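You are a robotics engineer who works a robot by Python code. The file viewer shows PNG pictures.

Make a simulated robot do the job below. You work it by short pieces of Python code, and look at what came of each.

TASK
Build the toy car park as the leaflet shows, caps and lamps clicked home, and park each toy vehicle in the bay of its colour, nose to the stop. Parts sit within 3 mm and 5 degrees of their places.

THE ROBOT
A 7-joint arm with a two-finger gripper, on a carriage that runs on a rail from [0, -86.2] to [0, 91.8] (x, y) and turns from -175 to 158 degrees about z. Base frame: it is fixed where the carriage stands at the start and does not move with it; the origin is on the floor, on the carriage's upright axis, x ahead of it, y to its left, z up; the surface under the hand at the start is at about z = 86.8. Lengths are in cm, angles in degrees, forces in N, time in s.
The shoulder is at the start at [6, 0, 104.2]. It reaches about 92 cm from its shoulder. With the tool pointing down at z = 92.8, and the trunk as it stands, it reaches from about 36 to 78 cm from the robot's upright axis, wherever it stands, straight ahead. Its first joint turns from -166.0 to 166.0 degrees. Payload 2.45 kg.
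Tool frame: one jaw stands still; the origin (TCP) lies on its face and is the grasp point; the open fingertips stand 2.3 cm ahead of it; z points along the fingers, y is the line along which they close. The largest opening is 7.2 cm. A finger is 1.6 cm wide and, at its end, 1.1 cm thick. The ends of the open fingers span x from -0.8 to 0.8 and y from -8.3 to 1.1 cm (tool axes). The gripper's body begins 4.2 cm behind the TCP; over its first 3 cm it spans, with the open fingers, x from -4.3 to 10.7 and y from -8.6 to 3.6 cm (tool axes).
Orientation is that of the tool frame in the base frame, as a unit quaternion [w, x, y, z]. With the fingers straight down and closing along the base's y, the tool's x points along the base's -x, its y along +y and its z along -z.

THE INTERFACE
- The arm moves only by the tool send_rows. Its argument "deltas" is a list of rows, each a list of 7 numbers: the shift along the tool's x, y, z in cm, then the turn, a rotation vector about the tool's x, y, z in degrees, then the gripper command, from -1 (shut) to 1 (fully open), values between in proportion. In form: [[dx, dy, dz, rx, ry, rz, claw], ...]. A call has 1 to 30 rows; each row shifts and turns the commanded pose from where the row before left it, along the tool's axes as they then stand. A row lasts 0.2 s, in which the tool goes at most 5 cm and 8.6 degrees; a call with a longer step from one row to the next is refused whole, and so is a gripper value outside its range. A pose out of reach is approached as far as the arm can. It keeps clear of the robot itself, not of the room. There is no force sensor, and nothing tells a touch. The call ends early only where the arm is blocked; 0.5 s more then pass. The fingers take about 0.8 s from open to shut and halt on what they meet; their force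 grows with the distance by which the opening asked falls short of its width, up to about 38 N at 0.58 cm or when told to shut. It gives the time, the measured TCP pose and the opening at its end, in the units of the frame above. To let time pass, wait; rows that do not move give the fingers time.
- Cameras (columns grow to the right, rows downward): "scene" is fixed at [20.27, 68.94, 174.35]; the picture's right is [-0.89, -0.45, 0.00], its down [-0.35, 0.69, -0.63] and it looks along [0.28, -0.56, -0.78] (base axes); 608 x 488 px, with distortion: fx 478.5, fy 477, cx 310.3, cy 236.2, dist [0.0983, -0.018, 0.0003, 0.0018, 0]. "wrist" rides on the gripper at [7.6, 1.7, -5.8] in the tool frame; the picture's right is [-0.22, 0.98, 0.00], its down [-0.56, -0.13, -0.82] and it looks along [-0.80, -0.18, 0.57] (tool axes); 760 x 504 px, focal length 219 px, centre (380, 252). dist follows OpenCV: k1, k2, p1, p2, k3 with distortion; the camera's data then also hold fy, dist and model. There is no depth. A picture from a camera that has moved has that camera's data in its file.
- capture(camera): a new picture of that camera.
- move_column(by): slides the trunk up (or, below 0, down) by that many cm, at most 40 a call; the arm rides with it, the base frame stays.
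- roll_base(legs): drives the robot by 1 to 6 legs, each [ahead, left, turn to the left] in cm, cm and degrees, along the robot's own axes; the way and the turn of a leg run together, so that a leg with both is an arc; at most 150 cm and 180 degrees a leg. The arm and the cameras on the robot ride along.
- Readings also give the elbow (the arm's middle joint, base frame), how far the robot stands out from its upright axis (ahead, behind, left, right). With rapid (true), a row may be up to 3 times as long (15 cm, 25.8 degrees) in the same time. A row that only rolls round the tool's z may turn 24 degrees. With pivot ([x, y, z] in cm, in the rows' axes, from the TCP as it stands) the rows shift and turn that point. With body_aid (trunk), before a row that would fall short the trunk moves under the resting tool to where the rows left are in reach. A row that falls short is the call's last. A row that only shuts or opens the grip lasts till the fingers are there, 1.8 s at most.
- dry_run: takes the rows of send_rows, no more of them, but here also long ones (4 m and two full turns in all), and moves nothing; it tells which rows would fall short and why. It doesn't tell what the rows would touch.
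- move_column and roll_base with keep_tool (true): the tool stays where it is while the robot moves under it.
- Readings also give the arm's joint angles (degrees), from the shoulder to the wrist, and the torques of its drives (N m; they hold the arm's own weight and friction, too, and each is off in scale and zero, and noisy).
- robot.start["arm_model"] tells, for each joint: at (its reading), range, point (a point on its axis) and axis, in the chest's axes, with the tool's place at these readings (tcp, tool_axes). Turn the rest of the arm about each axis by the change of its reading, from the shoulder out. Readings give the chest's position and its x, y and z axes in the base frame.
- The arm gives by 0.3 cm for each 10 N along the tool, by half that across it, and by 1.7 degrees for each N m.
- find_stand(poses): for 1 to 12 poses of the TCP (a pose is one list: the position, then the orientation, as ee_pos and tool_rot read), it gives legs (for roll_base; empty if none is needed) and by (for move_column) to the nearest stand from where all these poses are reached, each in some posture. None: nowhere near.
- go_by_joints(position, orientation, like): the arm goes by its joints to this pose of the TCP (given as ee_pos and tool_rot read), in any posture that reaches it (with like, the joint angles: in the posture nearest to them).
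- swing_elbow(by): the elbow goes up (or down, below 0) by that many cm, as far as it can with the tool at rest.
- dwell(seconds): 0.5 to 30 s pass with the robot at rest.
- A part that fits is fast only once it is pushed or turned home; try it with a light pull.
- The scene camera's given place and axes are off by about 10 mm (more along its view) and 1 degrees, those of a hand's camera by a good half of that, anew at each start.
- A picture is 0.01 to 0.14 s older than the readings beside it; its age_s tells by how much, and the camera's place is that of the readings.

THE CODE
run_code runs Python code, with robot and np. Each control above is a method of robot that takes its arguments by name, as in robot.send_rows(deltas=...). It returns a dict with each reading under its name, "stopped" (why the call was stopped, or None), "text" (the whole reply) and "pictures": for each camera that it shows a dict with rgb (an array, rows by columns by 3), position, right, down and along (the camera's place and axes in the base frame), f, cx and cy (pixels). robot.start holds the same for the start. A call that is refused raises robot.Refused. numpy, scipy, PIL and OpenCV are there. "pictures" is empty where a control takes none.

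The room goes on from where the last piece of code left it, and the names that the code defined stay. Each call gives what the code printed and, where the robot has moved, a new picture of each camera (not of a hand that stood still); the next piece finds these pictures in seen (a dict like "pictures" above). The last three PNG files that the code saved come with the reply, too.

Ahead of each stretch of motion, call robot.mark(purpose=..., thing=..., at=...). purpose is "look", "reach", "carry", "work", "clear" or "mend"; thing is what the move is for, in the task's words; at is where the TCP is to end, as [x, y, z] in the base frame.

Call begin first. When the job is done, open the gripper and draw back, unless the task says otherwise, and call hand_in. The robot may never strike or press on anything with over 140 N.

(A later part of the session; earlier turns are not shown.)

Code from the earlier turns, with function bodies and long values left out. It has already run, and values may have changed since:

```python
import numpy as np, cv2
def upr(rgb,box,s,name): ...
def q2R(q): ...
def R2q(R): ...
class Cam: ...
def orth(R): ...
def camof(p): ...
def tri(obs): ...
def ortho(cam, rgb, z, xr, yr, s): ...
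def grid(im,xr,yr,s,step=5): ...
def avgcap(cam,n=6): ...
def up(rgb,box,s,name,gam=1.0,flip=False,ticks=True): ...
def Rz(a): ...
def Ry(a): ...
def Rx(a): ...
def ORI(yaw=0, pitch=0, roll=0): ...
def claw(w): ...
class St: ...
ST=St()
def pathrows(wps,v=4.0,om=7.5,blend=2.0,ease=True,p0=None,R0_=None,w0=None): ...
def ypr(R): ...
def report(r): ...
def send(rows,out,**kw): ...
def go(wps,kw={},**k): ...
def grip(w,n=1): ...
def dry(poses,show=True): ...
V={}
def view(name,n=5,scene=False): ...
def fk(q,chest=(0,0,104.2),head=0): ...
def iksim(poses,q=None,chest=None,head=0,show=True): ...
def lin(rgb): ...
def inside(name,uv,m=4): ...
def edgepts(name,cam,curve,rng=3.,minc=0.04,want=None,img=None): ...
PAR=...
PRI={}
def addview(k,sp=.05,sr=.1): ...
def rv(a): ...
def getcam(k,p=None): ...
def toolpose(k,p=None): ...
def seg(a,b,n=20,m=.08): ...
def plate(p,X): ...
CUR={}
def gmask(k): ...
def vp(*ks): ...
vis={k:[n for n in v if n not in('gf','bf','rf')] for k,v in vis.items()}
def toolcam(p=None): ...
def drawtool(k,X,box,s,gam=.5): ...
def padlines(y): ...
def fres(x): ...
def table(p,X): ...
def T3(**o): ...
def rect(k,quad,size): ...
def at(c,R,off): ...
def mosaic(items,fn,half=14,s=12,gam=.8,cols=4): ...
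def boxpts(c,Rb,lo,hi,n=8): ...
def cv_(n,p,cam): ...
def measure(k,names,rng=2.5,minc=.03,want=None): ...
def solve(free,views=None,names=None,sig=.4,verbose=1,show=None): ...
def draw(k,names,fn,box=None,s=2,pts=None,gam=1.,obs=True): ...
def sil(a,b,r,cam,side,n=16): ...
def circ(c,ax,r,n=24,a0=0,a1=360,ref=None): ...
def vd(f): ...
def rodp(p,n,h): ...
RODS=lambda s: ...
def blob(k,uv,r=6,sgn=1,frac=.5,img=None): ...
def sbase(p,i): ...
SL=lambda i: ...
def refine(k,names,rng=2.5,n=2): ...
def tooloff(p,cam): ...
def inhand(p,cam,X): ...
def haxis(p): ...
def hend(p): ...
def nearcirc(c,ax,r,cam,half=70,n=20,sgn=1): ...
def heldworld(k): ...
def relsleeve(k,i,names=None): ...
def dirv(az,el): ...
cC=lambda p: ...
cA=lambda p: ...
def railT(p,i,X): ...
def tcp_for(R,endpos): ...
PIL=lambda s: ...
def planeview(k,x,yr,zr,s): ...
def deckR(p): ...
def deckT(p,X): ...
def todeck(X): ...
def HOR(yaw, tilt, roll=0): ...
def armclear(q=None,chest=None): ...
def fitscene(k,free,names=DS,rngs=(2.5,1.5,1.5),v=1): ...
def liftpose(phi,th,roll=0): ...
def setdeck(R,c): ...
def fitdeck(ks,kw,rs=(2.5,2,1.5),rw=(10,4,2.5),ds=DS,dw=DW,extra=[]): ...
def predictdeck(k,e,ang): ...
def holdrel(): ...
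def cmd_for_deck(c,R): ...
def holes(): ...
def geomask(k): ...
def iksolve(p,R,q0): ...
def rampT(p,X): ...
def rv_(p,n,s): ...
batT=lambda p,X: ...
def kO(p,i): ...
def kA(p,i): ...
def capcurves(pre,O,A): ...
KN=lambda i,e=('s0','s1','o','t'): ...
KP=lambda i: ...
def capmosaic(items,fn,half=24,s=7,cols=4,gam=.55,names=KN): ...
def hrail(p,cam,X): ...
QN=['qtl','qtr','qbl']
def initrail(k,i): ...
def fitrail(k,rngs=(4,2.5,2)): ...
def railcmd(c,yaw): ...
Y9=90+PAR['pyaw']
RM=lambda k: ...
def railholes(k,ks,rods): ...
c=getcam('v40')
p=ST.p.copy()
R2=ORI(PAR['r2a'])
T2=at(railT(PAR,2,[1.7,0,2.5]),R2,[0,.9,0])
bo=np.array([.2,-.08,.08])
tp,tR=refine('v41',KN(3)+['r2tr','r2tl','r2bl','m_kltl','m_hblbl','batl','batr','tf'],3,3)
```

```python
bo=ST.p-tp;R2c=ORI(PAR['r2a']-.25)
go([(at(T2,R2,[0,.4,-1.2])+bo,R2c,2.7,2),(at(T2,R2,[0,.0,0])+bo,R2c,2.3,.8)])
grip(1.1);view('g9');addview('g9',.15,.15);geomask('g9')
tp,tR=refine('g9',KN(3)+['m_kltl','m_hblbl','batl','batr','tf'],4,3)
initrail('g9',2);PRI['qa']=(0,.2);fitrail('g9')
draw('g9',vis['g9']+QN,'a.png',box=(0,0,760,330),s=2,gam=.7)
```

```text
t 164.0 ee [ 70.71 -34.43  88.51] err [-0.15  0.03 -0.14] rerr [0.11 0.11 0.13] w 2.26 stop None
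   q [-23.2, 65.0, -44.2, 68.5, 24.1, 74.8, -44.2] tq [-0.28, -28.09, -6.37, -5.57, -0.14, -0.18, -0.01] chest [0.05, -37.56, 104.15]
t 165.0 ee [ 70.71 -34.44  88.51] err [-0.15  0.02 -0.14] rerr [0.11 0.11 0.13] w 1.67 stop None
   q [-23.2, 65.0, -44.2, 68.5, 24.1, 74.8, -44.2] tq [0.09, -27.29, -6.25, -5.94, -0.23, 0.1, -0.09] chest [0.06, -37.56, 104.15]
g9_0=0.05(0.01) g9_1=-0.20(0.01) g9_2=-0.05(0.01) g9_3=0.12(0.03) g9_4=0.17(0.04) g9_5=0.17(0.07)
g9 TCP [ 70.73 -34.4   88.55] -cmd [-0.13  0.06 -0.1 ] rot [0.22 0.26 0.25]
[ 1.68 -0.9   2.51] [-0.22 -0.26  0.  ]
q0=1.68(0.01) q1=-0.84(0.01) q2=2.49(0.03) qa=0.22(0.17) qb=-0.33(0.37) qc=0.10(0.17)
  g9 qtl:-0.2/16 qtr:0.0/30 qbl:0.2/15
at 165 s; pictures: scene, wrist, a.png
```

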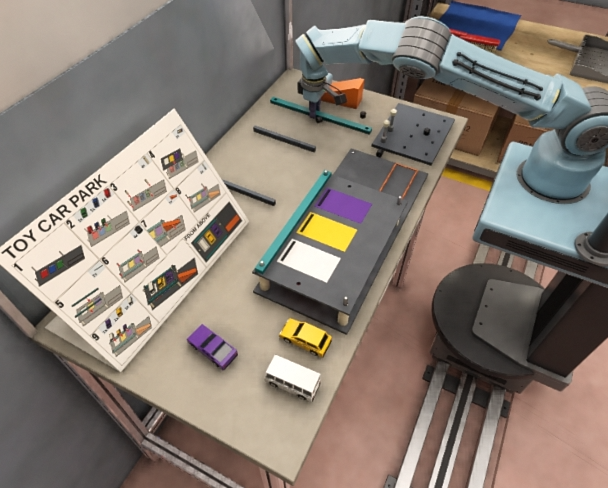

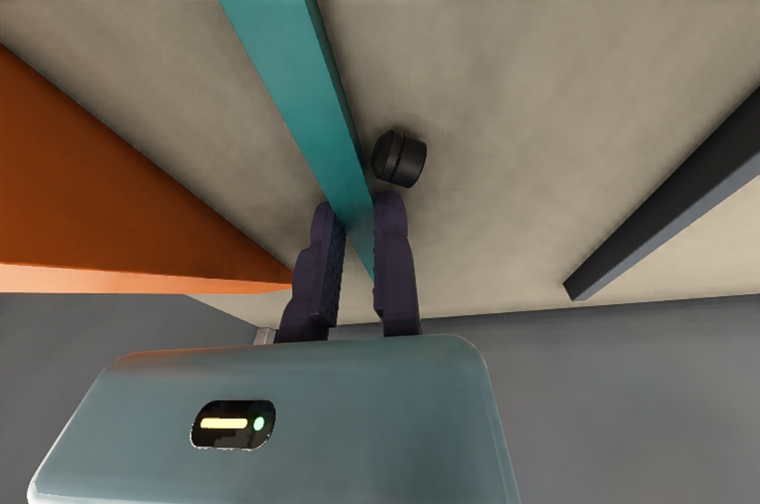

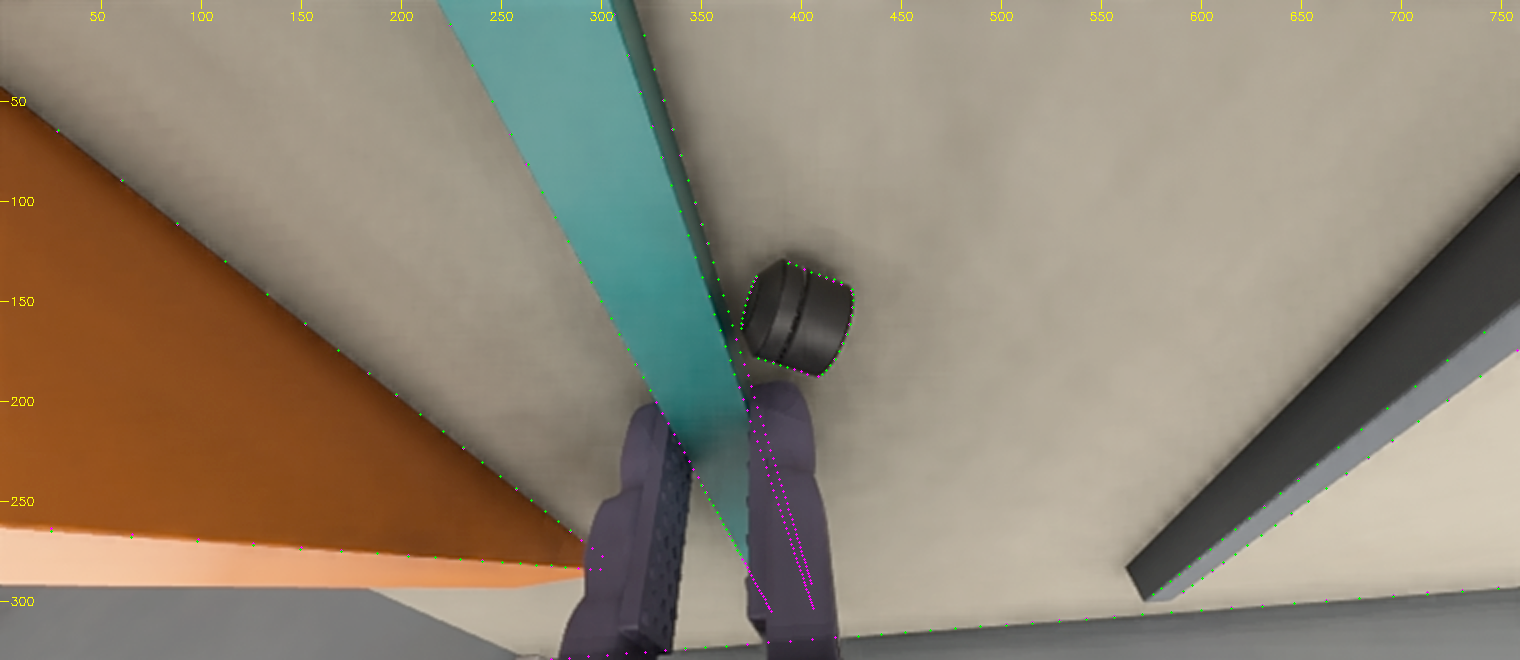

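```python
PAR['qa']=.1
cCD=(rodp(PAR,'C',6.8)+rodp(PAR,'D',6.8))/2;bo=np.array([.27,-.13,.1])
path=[(ST.p+[0,-.05,2.5],ST.R,None,1.5),(*railcmd([68.3,-34.5,96.5],1),None,3),(*railcmd([54,-19,99.3],38),None,3.5),(*railcmd([39,2,99.3],85),None,3.5),(*railcmd(cCD+bo+[0,0,4.8],Y9),None,2.5),(*railcmd(cCD+bo+[0,0,2.8],Y9),None,1.2)]
robot.mark(purpose='carry',thing='rail',at=list(railcmd(cCD,Y9)[0]))
go(path,om=6);view('v42',8,scene=True);addview('v42',.15,.15);geomask('v42');V['S11']=dict(rgb=V['v42']['scene'])
draw('v42',QN+['Yn','Yl','Yr','Wn','Wr','Wl','Pl','dl','dn','lh2'],'b.png',box=(0,0,760,340),s=2)
```

```text
t 170.5 ee [34.63  9.9  98.9 ] err [-0.25  0.06 -0.09] rerr [ 0.   -0.06 -0.12] w 1.67 stop None
   q [-76.8, 40.3, -28.2, 90.9, 4.4, 63.9, -65.5] tq [0.29, -23.21, -3.43, -7.1, -0.07, -0.19, -0.01] chest [0.01, -37.65, 104.32]
at 171 s; pictures: scene, wrist, b.png
```

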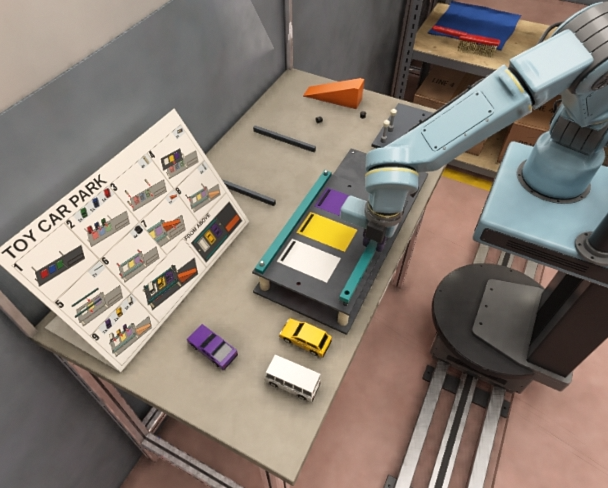

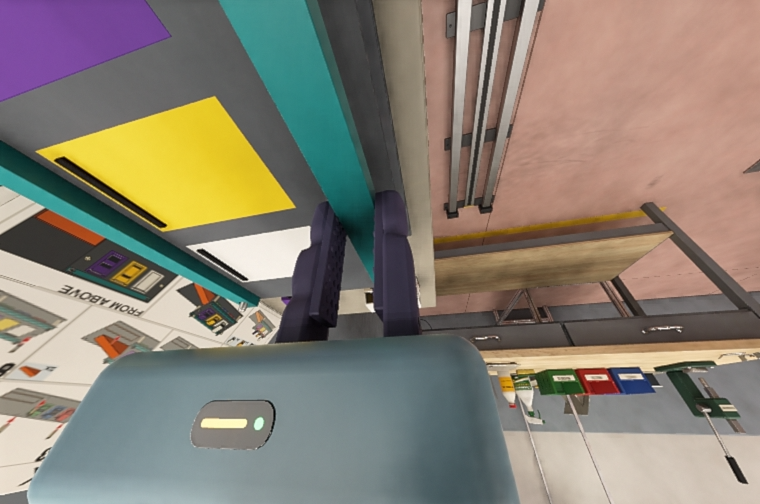

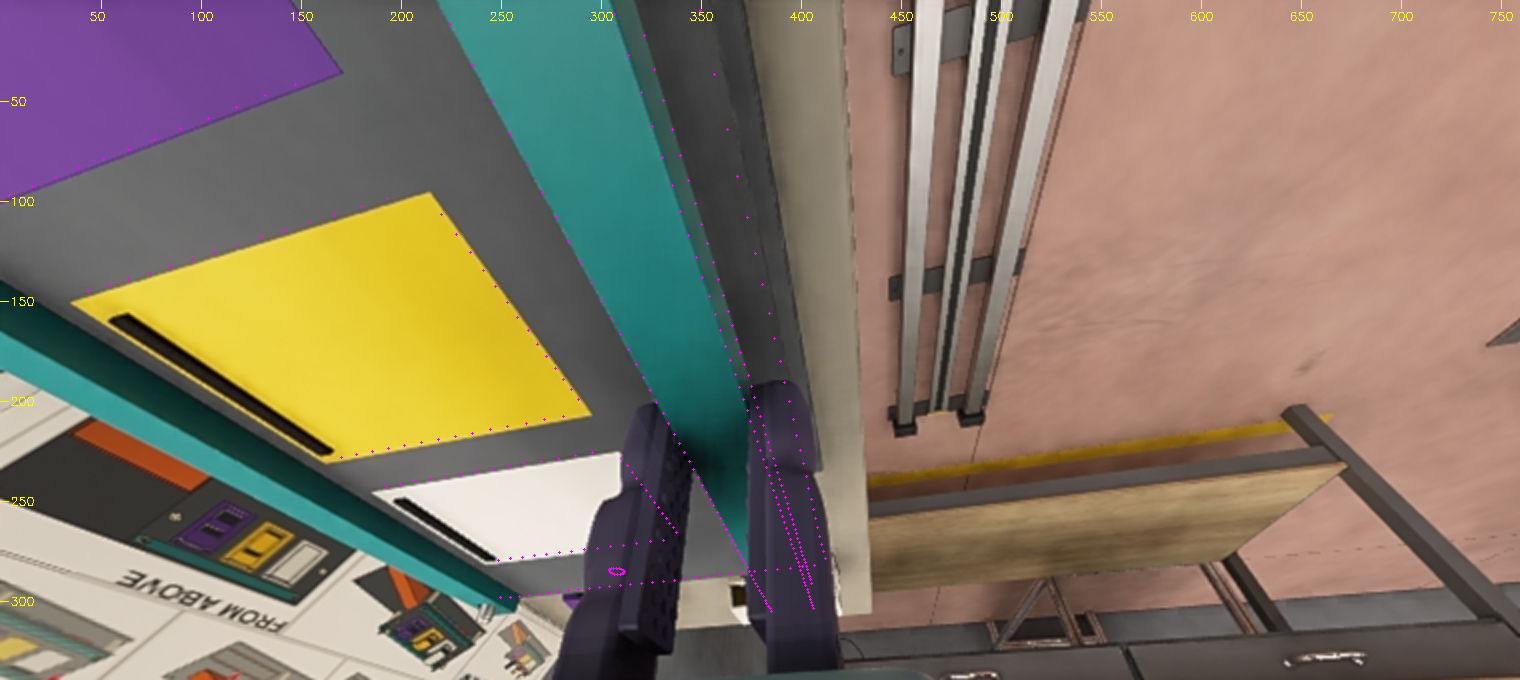

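```python
NV2=['Yn','Yl','Yr','Wr','Wl','Pl','dl','Wf','pn']
refine('v42',NV2[:-2]+['tn'],4,3);fitrail('v42',(3,2))
railholes('v42','S11','CD')
c=getcam('v42')
mosaic([('S11',getcam('S11').proj(hrail(PAR,c,[s*14.5,0,PAR['rH']]))) for s in(-1,1)],'a.png',half=8,s=24)
```

```text
v42_0=0.18(0.02) v42_1=-0.10(0.02) v42_2=-0.14(0.02) v42_3=0.02(0.07) v42_4=-0.06(0.07) v42_5=0.07(0.04)
v42 TCP [34.61  9.99 98.82] -cmd [-0.27  0.15 -0.16] rot [ 0.15 -0.06 -0.02]
q0=1.68(0.01) q1=-0.82(0.01) q2=2.48(0.03) qa=0.25(0.18) qb=-0.11(0.36) qc=0.19(0.16)
  v42 qtl:-0.2/16 qtr:0.0/30 qbl:0.2/17
D wrist [-0.02  0.02  0.58]  scene [-0.04 -0.07  0.58] px [ 0.14 -0.38] bias [-0.15 -0.05]
C wrist [0.01 0.04 0.62]  scene [ 0.55 -0.52  0.62] px [-1.88 -2.73] bias [-0.43 -0.27]
at 171 s; pictures: a.png
```

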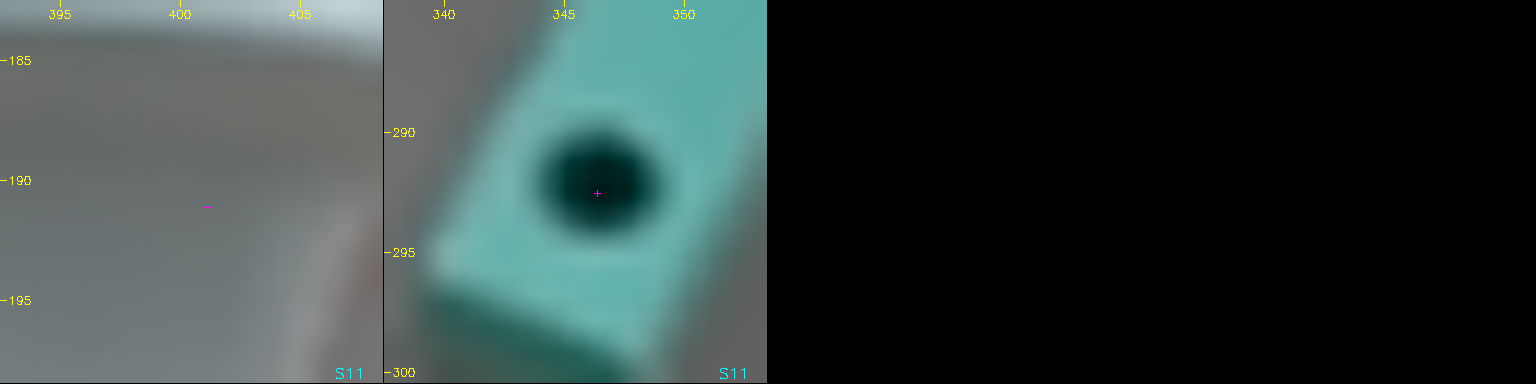

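```python
p=ST.p+[.01,0,0]
go([(p+[0,0,-1.5],None,None,.45)]);view('v43',4);addview('v43',.15,.15);geomask('v43')
refine('v43',NV2[:-2]+['tn'],4,3);fitrail('v43',(3,2))
c=getcam('v43');print([hrail(PAR,c,[s*14.5,0,0])-rodp(PAR,n,8.95) for s,n in((-1,'C'),(1,'D'))])
```

```text
t 172.0 ee [34.57  9.76 97.47] err [-0.32 -0.08 -0.02] rerr [ 0.   -0.06 -0.12] w 1.67 stop None
   q [-76.3, 41.3, -27.5, 91.7, 5.6, 61.6, -65.2] tq [-0.46, -22.57, -3.52, -7.01, -0.14, -0.07, 0.02] chest [0.01, -37.66, 104.32]
v43_0=0.11(0.02) v43_1=0.08(0.01) v43_2=-0.16(0.02) v43_3=0.04(0.07) v43_4=-0.03(0.07) v43_5=0.06(0.04)
v43 TCP [34.64  9.95 97.35] -cmd [-0.25  0.11 -0.14] rot [ 0.1  -0.01  0.01]
q0=1.68(0.01) q1=-0.82(0.01) q2=2.46(0.03) qa=0.26(0.17) qb=-0.19(0.36) qc=0.19(0.16)
  v43 qtl:-0.2/15 qtr:-0.0/30 qbl:0.2/17
[array([ 0.04, -0.01, -0.86]), array([-0.01, -0.03, -0.87])]
at 172 s; pictures: scene, wrist
```

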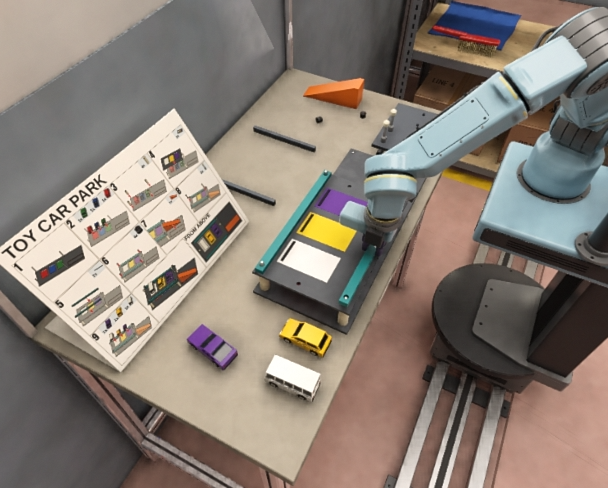

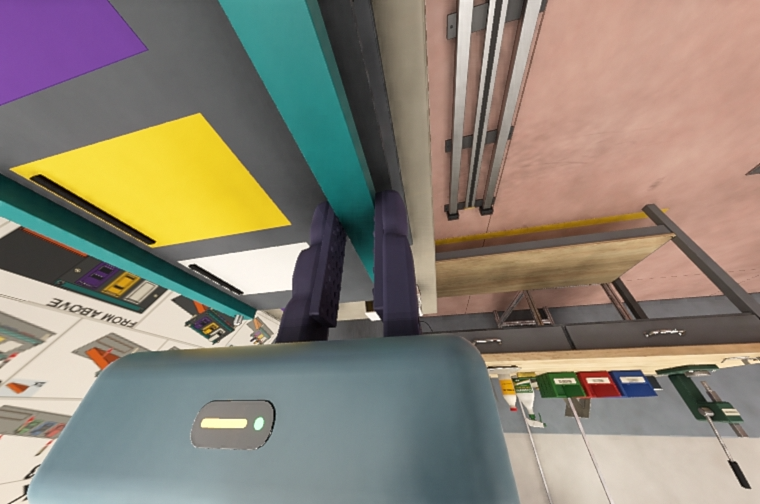

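```python
p=ST.p.copy();go([(p+[0,0,-1.3],None,None,.5)])
robot.mark(purpose='clear',thing='rail',at=list(p+[-.3,0,4]))
grip(2.6);p=ST.p.copy()
go([(p+[-.25,0,.4],None,None,.8),(p+[-.3,-.5,4.5],None,2.6,2.5)]);view('v44',scene=True);V['S12']=dict(rgb=V['v44']['scene'])
L1=T3(v0=(242,133.5),v17=(284.5,153),S0=(386,121.5),v13=(231.5,307));L2=T3(v0=(206,142),v17=(222,169),S0=(393.3,110.7),v13=(188.5,311))
mosaic([('v17',(290,135)),('v17',(232,148)),('v24',(448,115)),('v13',(240,280)),('v21',(660,55)),('g6',(715,110))],'a.png',half=50,s=5,cols=3,gam=.7)
up(V['S12']['rgb'],(240,160,420,330),7,'b.png')
```

```text
t 173.5 ee [34.52  9.86 96.08] err [-0.37  0.02 -0.11] rerr [0.25 0.02 0.04] w 1.67 stop None
   q [-76.0, 42.3, -26.8, 92.3, 6.8, 59.6, -65.0] tq [-0.37, -22.89, -3.78, -6.65, -0.15, -0.08, 0.02] chest [-0.0, -37.67, 104.32]
t 174.0 ee [34.52  9.86 96.08] err [-0.37  0.02 -0.11] rerr [0.25 0.02 0.04] w 2.57 stop None
   q [-76.0, 42.2, -26.8, 92.4, 6.8, 59.6, -65.0] tq [-0.32, -22.52, -3.71, -6.97, -0.09, -0.11, -0.04] chest [-0.0, -37.66, 104.32]
t 175.5 ee [ 34.48   9.47 100.64] err [-0.11  0.13 -0.05] rerr [0.25 0.02 0.04] w 2.57 stop None
   q [-77.7, 38.4, -29.3, 91.3, 3.4, 65.6, -66.0] tq [0.2, -21.82, -3.51, -7.43, -0.05, -0.17, -0.03] chest [0.01, -37.66, 104.29]
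[ 48.45 -32.38  93.39] [array([-0.3,  0.6]), array([0.3, 0.5]), array([0.4, 0.2]), array([ 0.8, -0.2])]
[ 48.42 -37.52  93.39] [array([0., 1.]), array([-0.7, -0.9]), array([0.3, 0.2]), array([1.2, 0. ])]
at 176 s; pictures: scene, wrist, a.png, b.png
```

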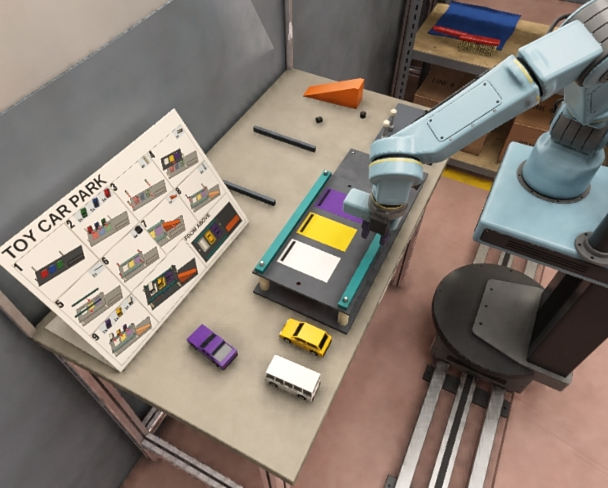

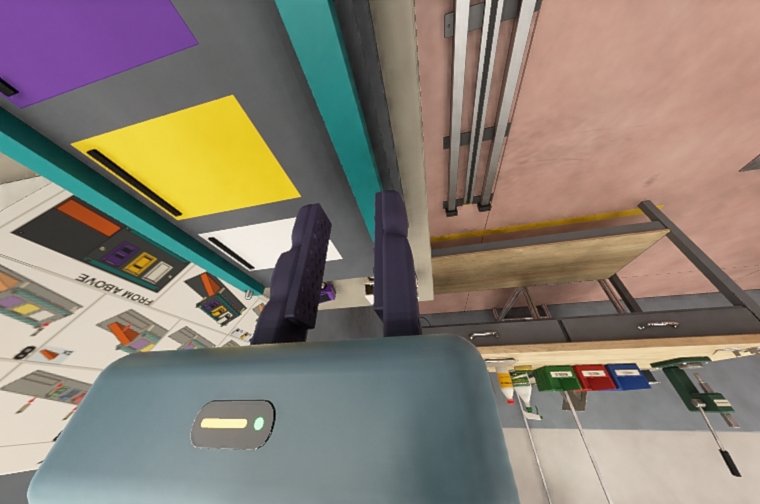

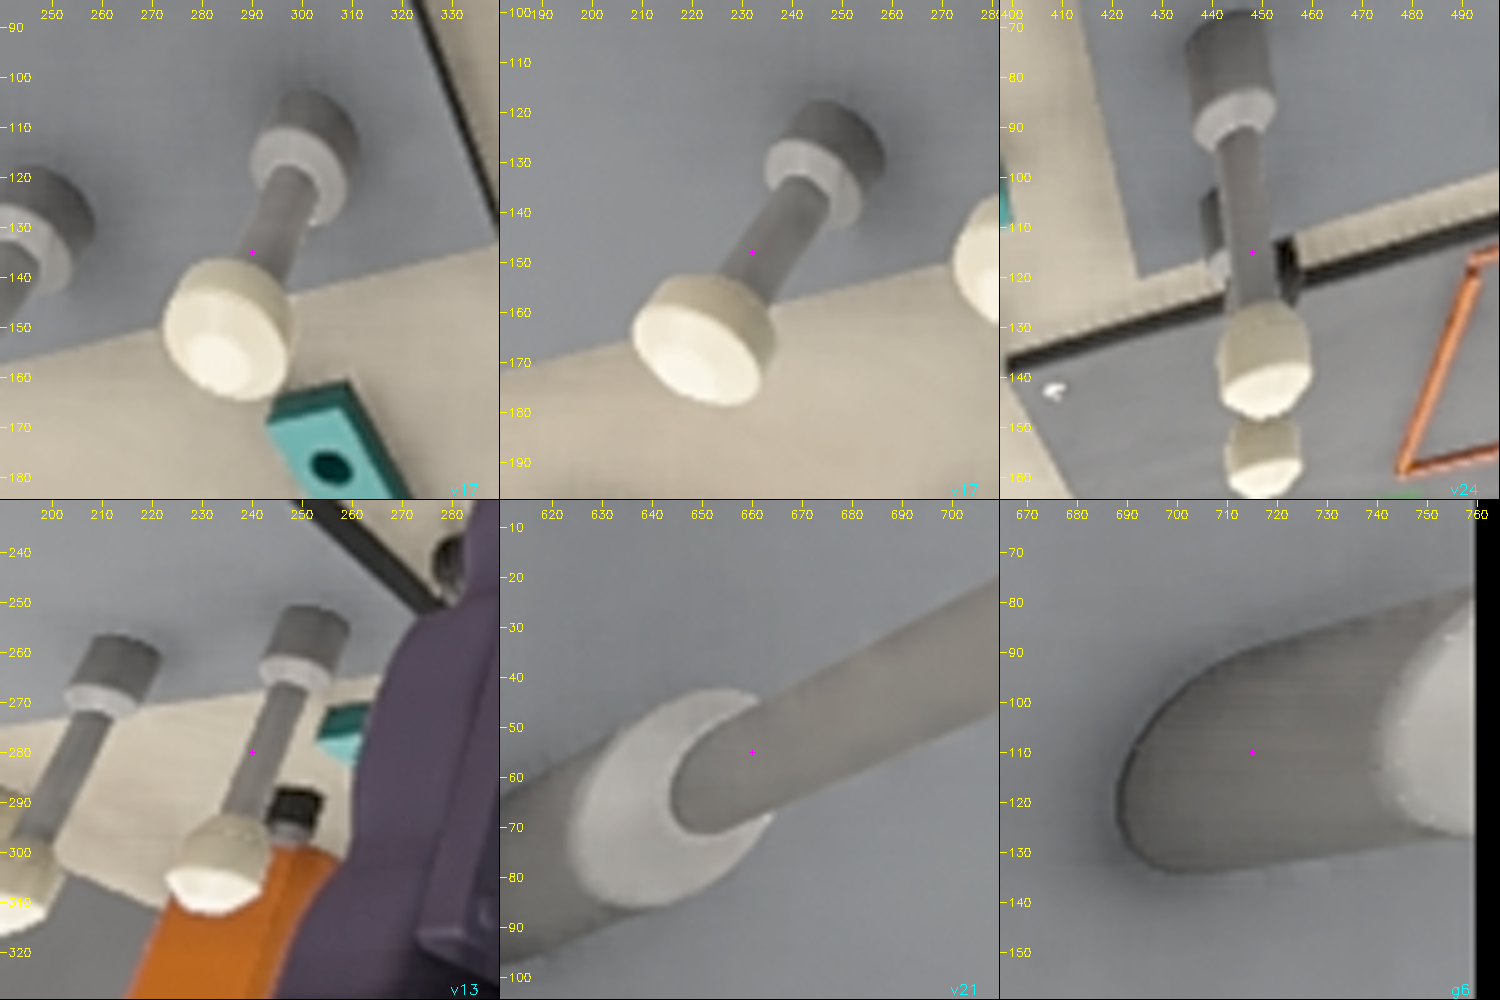

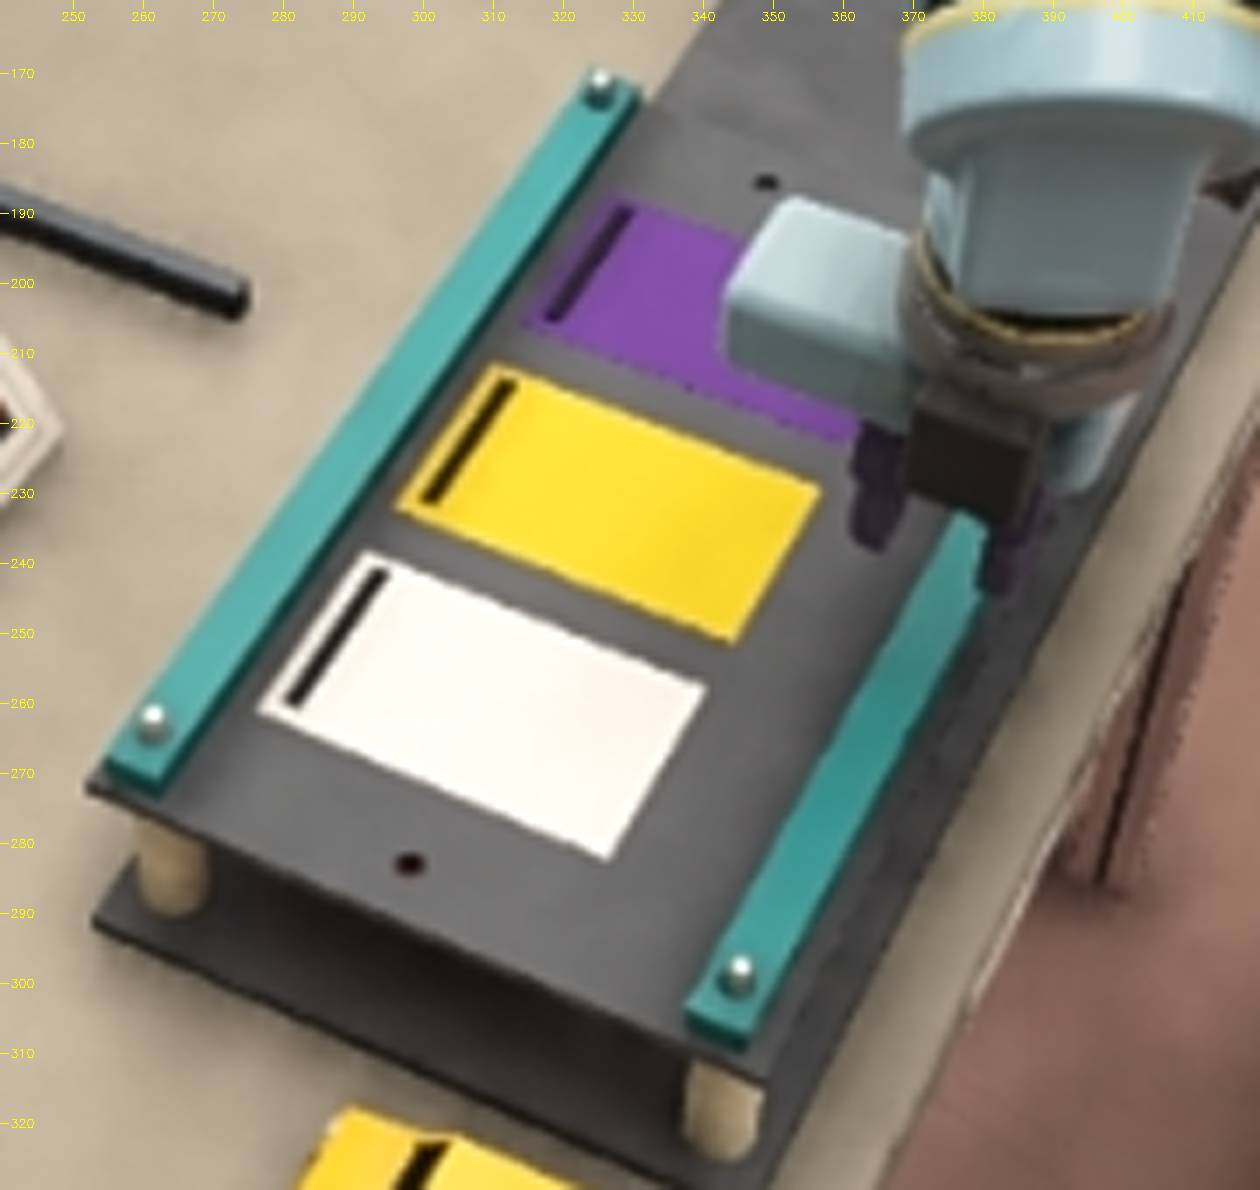

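```python
import inspect
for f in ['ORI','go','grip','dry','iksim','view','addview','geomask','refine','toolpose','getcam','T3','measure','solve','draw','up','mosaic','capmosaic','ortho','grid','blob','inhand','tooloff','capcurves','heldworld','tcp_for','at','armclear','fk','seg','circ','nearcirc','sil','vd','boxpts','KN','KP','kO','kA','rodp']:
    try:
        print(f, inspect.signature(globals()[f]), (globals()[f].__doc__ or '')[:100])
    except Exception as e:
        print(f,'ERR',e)
print(list(V.keys()))
print(ST.p, ST.w)
print({k:round(v,2) for k,v in PAR.items() if k.startswith('k') or k.startswith('m')})
r=robot.capture(camera='scene'); 
from PIL import Image
Image.fromarray(r['pictures']['scene']['rgb']).resize((1216,976),Image.LANCZOS).save('sc.png')
r2=robot.capture(camera='wrist'); Image.fromarray(r2['pictures']['wrist']['rgb']).resize((1520,1008),Image.LANCZOS).save('wr.png')
print(r['text'][:1500])
```

```text
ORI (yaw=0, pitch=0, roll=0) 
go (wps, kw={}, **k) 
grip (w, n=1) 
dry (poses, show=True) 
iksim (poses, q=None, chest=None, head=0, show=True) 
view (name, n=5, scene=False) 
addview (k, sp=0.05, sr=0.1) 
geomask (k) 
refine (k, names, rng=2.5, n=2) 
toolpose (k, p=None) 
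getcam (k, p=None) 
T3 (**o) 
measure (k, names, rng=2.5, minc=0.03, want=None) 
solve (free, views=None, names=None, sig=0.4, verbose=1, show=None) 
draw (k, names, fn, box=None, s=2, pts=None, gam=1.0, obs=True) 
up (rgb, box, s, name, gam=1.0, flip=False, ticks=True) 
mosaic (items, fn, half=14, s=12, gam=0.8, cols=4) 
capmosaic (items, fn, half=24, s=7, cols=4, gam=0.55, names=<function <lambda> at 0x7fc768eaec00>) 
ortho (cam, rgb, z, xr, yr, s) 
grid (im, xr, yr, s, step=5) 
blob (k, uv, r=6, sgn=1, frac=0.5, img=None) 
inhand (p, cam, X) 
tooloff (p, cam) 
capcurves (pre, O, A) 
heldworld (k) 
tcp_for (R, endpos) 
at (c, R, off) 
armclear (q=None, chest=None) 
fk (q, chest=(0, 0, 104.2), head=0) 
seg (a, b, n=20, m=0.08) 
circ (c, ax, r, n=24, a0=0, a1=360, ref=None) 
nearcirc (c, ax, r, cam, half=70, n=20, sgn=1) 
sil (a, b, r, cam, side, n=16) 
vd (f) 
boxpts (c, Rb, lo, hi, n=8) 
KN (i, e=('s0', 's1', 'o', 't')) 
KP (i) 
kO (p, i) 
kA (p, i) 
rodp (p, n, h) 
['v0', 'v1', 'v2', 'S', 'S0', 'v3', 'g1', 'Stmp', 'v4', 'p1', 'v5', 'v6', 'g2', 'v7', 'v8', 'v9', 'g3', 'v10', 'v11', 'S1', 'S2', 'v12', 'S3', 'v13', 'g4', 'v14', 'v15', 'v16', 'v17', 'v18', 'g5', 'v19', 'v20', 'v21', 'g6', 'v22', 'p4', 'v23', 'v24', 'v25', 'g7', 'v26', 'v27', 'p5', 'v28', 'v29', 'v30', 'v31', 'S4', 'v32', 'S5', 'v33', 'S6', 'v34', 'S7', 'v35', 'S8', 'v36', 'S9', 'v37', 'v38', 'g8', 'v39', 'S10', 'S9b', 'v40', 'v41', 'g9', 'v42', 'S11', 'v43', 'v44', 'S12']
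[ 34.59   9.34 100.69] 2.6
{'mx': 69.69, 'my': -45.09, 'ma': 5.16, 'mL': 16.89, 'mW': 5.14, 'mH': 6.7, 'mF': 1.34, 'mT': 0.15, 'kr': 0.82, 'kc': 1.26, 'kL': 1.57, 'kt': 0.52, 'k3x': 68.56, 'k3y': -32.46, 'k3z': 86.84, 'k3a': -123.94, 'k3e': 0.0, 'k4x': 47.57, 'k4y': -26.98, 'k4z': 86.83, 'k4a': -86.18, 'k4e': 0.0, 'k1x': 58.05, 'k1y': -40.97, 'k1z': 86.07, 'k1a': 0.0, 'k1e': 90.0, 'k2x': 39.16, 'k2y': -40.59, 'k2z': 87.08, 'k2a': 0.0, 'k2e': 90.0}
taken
at 176 s; pictures: sc.png, wr.png
```

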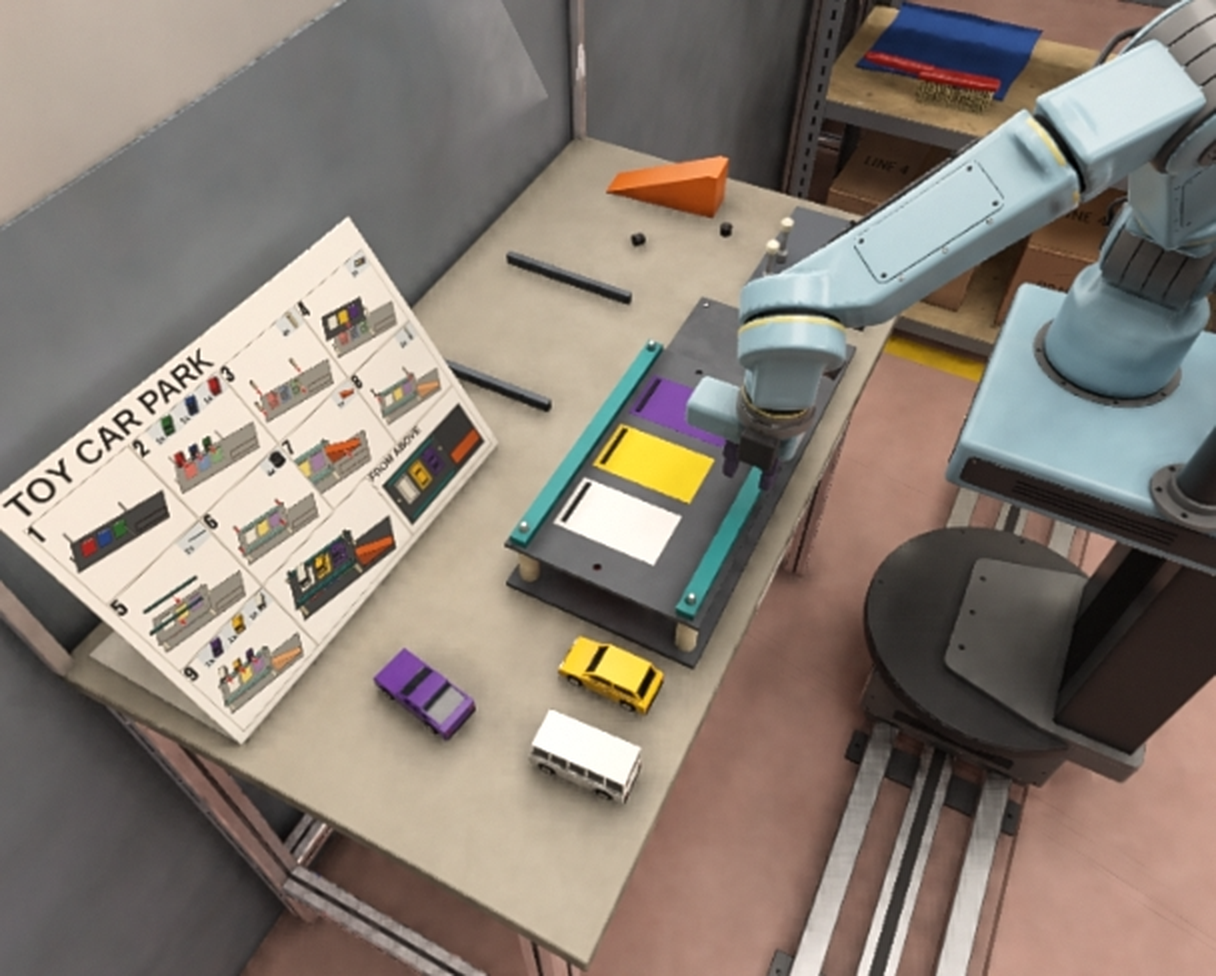

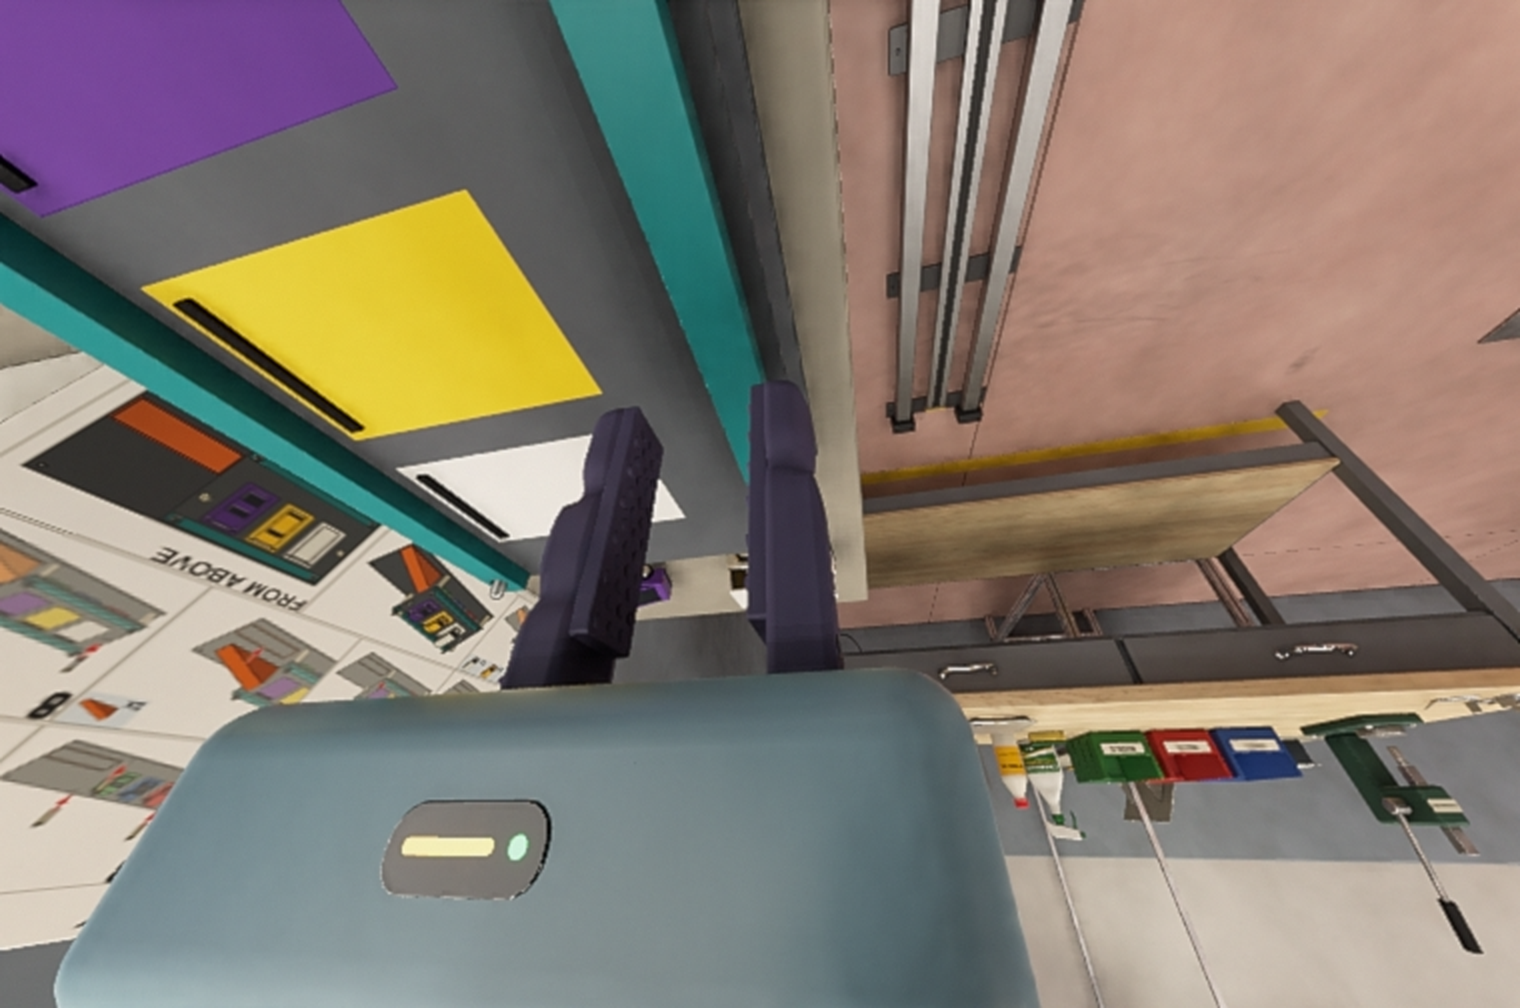

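```python
import dis
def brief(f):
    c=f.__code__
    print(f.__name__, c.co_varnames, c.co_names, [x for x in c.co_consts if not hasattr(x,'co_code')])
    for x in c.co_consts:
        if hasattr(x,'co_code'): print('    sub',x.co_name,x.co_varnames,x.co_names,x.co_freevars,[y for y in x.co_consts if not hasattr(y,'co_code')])
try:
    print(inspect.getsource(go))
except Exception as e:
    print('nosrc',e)
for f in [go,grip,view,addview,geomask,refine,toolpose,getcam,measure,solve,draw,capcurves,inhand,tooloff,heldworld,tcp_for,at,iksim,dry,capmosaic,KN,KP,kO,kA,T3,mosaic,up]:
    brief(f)
print(ORI(0),ORI(90),ORI(0,30))
print([k for k in CUR.keys()])
```

```text
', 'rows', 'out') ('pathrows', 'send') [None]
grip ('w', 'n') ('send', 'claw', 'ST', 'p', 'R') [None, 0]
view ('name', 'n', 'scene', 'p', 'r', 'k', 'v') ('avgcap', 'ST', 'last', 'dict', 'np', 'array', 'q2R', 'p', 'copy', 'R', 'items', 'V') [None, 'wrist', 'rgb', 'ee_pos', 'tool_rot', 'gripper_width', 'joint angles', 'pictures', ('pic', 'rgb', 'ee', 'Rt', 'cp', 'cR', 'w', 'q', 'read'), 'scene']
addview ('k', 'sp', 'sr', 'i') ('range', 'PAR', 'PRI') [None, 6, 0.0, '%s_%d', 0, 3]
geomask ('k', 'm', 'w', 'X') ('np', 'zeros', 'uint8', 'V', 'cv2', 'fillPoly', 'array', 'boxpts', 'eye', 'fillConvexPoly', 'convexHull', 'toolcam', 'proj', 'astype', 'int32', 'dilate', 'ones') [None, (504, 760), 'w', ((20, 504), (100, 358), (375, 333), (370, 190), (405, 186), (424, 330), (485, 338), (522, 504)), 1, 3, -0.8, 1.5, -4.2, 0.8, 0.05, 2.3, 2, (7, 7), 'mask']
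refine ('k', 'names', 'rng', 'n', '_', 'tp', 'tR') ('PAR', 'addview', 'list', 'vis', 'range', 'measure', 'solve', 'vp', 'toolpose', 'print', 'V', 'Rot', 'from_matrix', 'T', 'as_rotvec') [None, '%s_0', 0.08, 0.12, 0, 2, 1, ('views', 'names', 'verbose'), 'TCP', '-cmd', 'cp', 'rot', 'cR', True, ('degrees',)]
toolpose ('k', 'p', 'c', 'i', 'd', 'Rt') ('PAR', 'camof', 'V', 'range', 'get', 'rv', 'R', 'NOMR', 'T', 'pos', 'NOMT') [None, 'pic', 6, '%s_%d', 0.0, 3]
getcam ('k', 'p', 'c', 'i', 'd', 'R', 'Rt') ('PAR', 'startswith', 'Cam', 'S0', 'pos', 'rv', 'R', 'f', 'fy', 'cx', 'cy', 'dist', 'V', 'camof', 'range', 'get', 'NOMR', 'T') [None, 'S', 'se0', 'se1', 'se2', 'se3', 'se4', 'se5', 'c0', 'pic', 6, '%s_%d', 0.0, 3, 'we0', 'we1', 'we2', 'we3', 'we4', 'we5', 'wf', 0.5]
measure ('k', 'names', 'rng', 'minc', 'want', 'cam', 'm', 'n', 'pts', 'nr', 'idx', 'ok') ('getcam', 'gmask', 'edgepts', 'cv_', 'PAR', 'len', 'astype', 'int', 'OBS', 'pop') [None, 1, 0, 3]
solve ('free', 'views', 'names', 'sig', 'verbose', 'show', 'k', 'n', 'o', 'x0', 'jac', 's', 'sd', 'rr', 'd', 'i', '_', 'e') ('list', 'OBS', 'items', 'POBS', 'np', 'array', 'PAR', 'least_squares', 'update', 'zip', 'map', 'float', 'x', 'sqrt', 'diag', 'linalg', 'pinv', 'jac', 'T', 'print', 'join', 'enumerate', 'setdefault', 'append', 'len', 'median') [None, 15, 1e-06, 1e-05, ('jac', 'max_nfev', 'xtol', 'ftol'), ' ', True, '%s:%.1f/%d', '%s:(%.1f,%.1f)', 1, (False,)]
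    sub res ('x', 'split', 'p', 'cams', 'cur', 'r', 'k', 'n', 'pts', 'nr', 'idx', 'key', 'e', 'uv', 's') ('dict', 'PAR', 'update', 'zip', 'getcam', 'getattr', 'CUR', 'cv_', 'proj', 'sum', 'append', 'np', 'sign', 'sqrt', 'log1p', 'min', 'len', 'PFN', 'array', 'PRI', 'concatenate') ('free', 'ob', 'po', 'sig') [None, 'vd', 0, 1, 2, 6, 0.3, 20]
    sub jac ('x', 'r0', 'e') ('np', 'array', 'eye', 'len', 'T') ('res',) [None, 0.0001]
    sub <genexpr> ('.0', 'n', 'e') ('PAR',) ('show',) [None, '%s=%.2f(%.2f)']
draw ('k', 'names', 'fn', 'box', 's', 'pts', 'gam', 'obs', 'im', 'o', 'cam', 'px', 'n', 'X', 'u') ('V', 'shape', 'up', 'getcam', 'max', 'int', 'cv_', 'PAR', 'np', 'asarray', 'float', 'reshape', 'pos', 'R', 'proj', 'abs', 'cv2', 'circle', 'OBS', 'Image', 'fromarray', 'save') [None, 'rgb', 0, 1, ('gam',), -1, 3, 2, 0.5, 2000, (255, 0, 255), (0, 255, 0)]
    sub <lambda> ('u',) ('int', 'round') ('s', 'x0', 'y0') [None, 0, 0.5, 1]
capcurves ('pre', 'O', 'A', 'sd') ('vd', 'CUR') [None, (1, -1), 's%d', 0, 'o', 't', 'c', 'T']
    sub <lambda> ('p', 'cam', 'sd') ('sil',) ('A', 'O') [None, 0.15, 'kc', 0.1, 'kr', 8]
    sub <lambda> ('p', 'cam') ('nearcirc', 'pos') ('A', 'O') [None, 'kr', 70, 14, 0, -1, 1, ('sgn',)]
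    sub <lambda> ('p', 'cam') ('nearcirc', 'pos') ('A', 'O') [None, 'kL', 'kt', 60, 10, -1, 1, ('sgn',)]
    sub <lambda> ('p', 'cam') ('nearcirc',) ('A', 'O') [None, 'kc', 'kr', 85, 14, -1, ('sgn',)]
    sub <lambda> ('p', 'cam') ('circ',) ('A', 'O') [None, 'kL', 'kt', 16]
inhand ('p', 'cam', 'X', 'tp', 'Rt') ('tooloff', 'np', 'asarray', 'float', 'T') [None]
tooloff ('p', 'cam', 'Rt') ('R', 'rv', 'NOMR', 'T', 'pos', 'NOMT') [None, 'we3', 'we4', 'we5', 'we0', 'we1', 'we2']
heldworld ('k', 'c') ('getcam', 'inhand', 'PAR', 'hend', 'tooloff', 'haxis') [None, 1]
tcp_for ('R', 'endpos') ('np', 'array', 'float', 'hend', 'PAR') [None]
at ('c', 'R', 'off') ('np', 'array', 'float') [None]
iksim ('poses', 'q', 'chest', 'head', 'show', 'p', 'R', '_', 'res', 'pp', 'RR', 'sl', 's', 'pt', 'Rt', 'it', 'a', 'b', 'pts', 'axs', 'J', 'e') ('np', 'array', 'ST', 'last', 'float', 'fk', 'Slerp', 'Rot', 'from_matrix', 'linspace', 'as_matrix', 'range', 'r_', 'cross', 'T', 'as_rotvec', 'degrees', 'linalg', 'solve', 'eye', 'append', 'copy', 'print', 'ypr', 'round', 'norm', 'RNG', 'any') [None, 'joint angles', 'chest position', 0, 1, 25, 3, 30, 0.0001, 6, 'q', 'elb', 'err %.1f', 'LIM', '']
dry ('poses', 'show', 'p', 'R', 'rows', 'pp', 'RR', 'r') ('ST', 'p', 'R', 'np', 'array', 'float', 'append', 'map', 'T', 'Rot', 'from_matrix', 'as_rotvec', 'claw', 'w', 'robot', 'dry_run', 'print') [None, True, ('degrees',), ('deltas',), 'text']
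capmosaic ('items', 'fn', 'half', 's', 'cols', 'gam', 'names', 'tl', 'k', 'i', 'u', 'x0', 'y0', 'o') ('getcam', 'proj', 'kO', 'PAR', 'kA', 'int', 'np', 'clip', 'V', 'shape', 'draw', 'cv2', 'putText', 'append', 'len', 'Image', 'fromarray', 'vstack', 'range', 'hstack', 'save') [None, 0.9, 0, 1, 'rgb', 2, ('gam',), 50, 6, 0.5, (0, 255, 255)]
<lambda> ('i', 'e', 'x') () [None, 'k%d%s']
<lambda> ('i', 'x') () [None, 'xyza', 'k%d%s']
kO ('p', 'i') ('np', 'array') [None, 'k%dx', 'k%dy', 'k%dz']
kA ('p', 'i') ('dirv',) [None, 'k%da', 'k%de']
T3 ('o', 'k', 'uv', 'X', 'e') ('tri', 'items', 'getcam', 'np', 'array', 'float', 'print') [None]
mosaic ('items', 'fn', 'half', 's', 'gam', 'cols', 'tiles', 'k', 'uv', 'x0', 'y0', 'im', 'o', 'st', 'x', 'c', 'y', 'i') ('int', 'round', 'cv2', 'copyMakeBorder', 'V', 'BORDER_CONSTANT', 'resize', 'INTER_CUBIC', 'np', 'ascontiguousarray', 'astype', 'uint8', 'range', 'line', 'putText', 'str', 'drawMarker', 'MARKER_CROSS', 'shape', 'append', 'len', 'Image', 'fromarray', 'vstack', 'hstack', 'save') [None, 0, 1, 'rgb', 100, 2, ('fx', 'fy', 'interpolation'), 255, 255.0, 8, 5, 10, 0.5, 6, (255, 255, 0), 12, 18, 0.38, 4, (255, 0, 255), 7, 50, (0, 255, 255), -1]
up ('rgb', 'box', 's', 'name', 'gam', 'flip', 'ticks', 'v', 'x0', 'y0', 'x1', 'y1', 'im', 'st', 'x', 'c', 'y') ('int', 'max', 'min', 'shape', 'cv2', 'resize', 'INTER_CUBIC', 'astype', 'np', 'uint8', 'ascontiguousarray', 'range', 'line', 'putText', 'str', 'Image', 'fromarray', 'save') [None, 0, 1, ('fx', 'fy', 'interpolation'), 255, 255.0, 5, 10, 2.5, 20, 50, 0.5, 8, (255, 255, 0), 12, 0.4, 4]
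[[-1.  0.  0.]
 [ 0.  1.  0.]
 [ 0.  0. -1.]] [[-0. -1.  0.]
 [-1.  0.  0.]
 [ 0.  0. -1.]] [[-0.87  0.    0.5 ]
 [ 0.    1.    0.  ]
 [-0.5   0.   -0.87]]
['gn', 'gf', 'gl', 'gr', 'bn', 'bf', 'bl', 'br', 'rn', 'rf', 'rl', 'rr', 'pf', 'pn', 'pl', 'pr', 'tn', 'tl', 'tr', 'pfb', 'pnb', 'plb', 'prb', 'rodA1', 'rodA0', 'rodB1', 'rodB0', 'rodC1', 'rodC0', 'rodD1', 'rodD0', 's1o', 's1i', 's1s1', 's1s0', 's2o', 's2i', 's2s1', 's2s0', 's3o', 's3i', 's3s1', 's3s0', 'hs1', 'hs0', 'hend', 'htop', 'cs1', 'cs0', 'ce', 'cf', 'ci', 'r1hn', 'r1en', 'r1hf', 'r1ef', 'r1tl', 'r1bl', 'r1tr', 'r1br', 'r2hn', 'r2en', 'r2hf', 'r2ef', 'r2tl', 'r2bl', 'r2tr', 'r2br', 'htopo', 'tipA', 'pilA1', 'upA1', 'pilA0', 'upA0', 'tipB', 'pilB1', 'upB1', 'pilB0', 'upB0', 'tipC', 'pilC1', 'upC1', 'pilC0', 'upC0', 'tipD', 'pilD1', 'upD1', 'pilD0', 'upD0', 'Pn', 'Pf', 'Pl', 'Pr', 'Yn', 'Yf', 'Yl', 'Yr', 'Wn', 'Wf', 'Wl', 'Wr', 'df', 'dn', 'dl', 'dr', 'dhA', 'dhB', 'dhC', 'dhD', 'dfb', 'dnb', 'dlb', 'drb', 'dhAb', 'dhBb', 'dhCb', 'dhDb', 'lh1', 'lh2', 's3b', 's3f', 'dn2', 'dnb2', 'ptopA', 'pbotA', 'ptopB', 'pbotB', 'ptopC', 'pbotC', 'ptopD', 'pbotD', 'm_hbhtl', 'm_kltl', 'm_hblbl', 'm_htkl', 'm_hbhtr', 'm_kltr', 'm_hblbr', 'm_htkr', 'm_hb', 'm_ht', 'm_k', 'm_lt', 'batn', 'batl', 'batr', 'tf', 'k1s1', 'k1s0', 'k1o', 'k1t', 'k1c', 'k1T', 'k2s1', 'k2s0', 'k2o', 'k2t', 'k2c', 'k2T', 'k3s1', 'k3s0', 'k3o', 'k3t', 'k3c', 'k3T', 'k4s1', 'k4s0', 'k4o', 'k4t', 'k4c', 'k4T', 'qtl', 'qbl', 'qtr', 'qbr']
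at 176 s; pictures: none, as the robot has not moved
```

```python
for k in V:
    if k.startswith('v') and 'ee' in V[k]:
        c=getcam(k); u=c.proj(np.array([[39.16,-40.59,87.8]]))[0]
        d=np.array([39.16,-40.59,87.8])-c.pos
        if 0<u[0]<760 and 0<u[1]<504 and d@c.R[:,2]>0: print(k,np.round(V[k]['ee'],1),np.round(u),round(np.linalg.norm(d),1))
```

```text
v0 [ 46.1 -14.9 114.5] [133.  40.] 42.4
v12 [40.1 -9.8 97.3] [ 35. 199.] 36.3
v13 [ 38.3 -15.2  95.8] [ 94. 215.] 31.3
v24 [ 52.5 -51.1 101.7] [587.   2.] 26.1
at 176 s; pictures: none, as the robot has not moved
```

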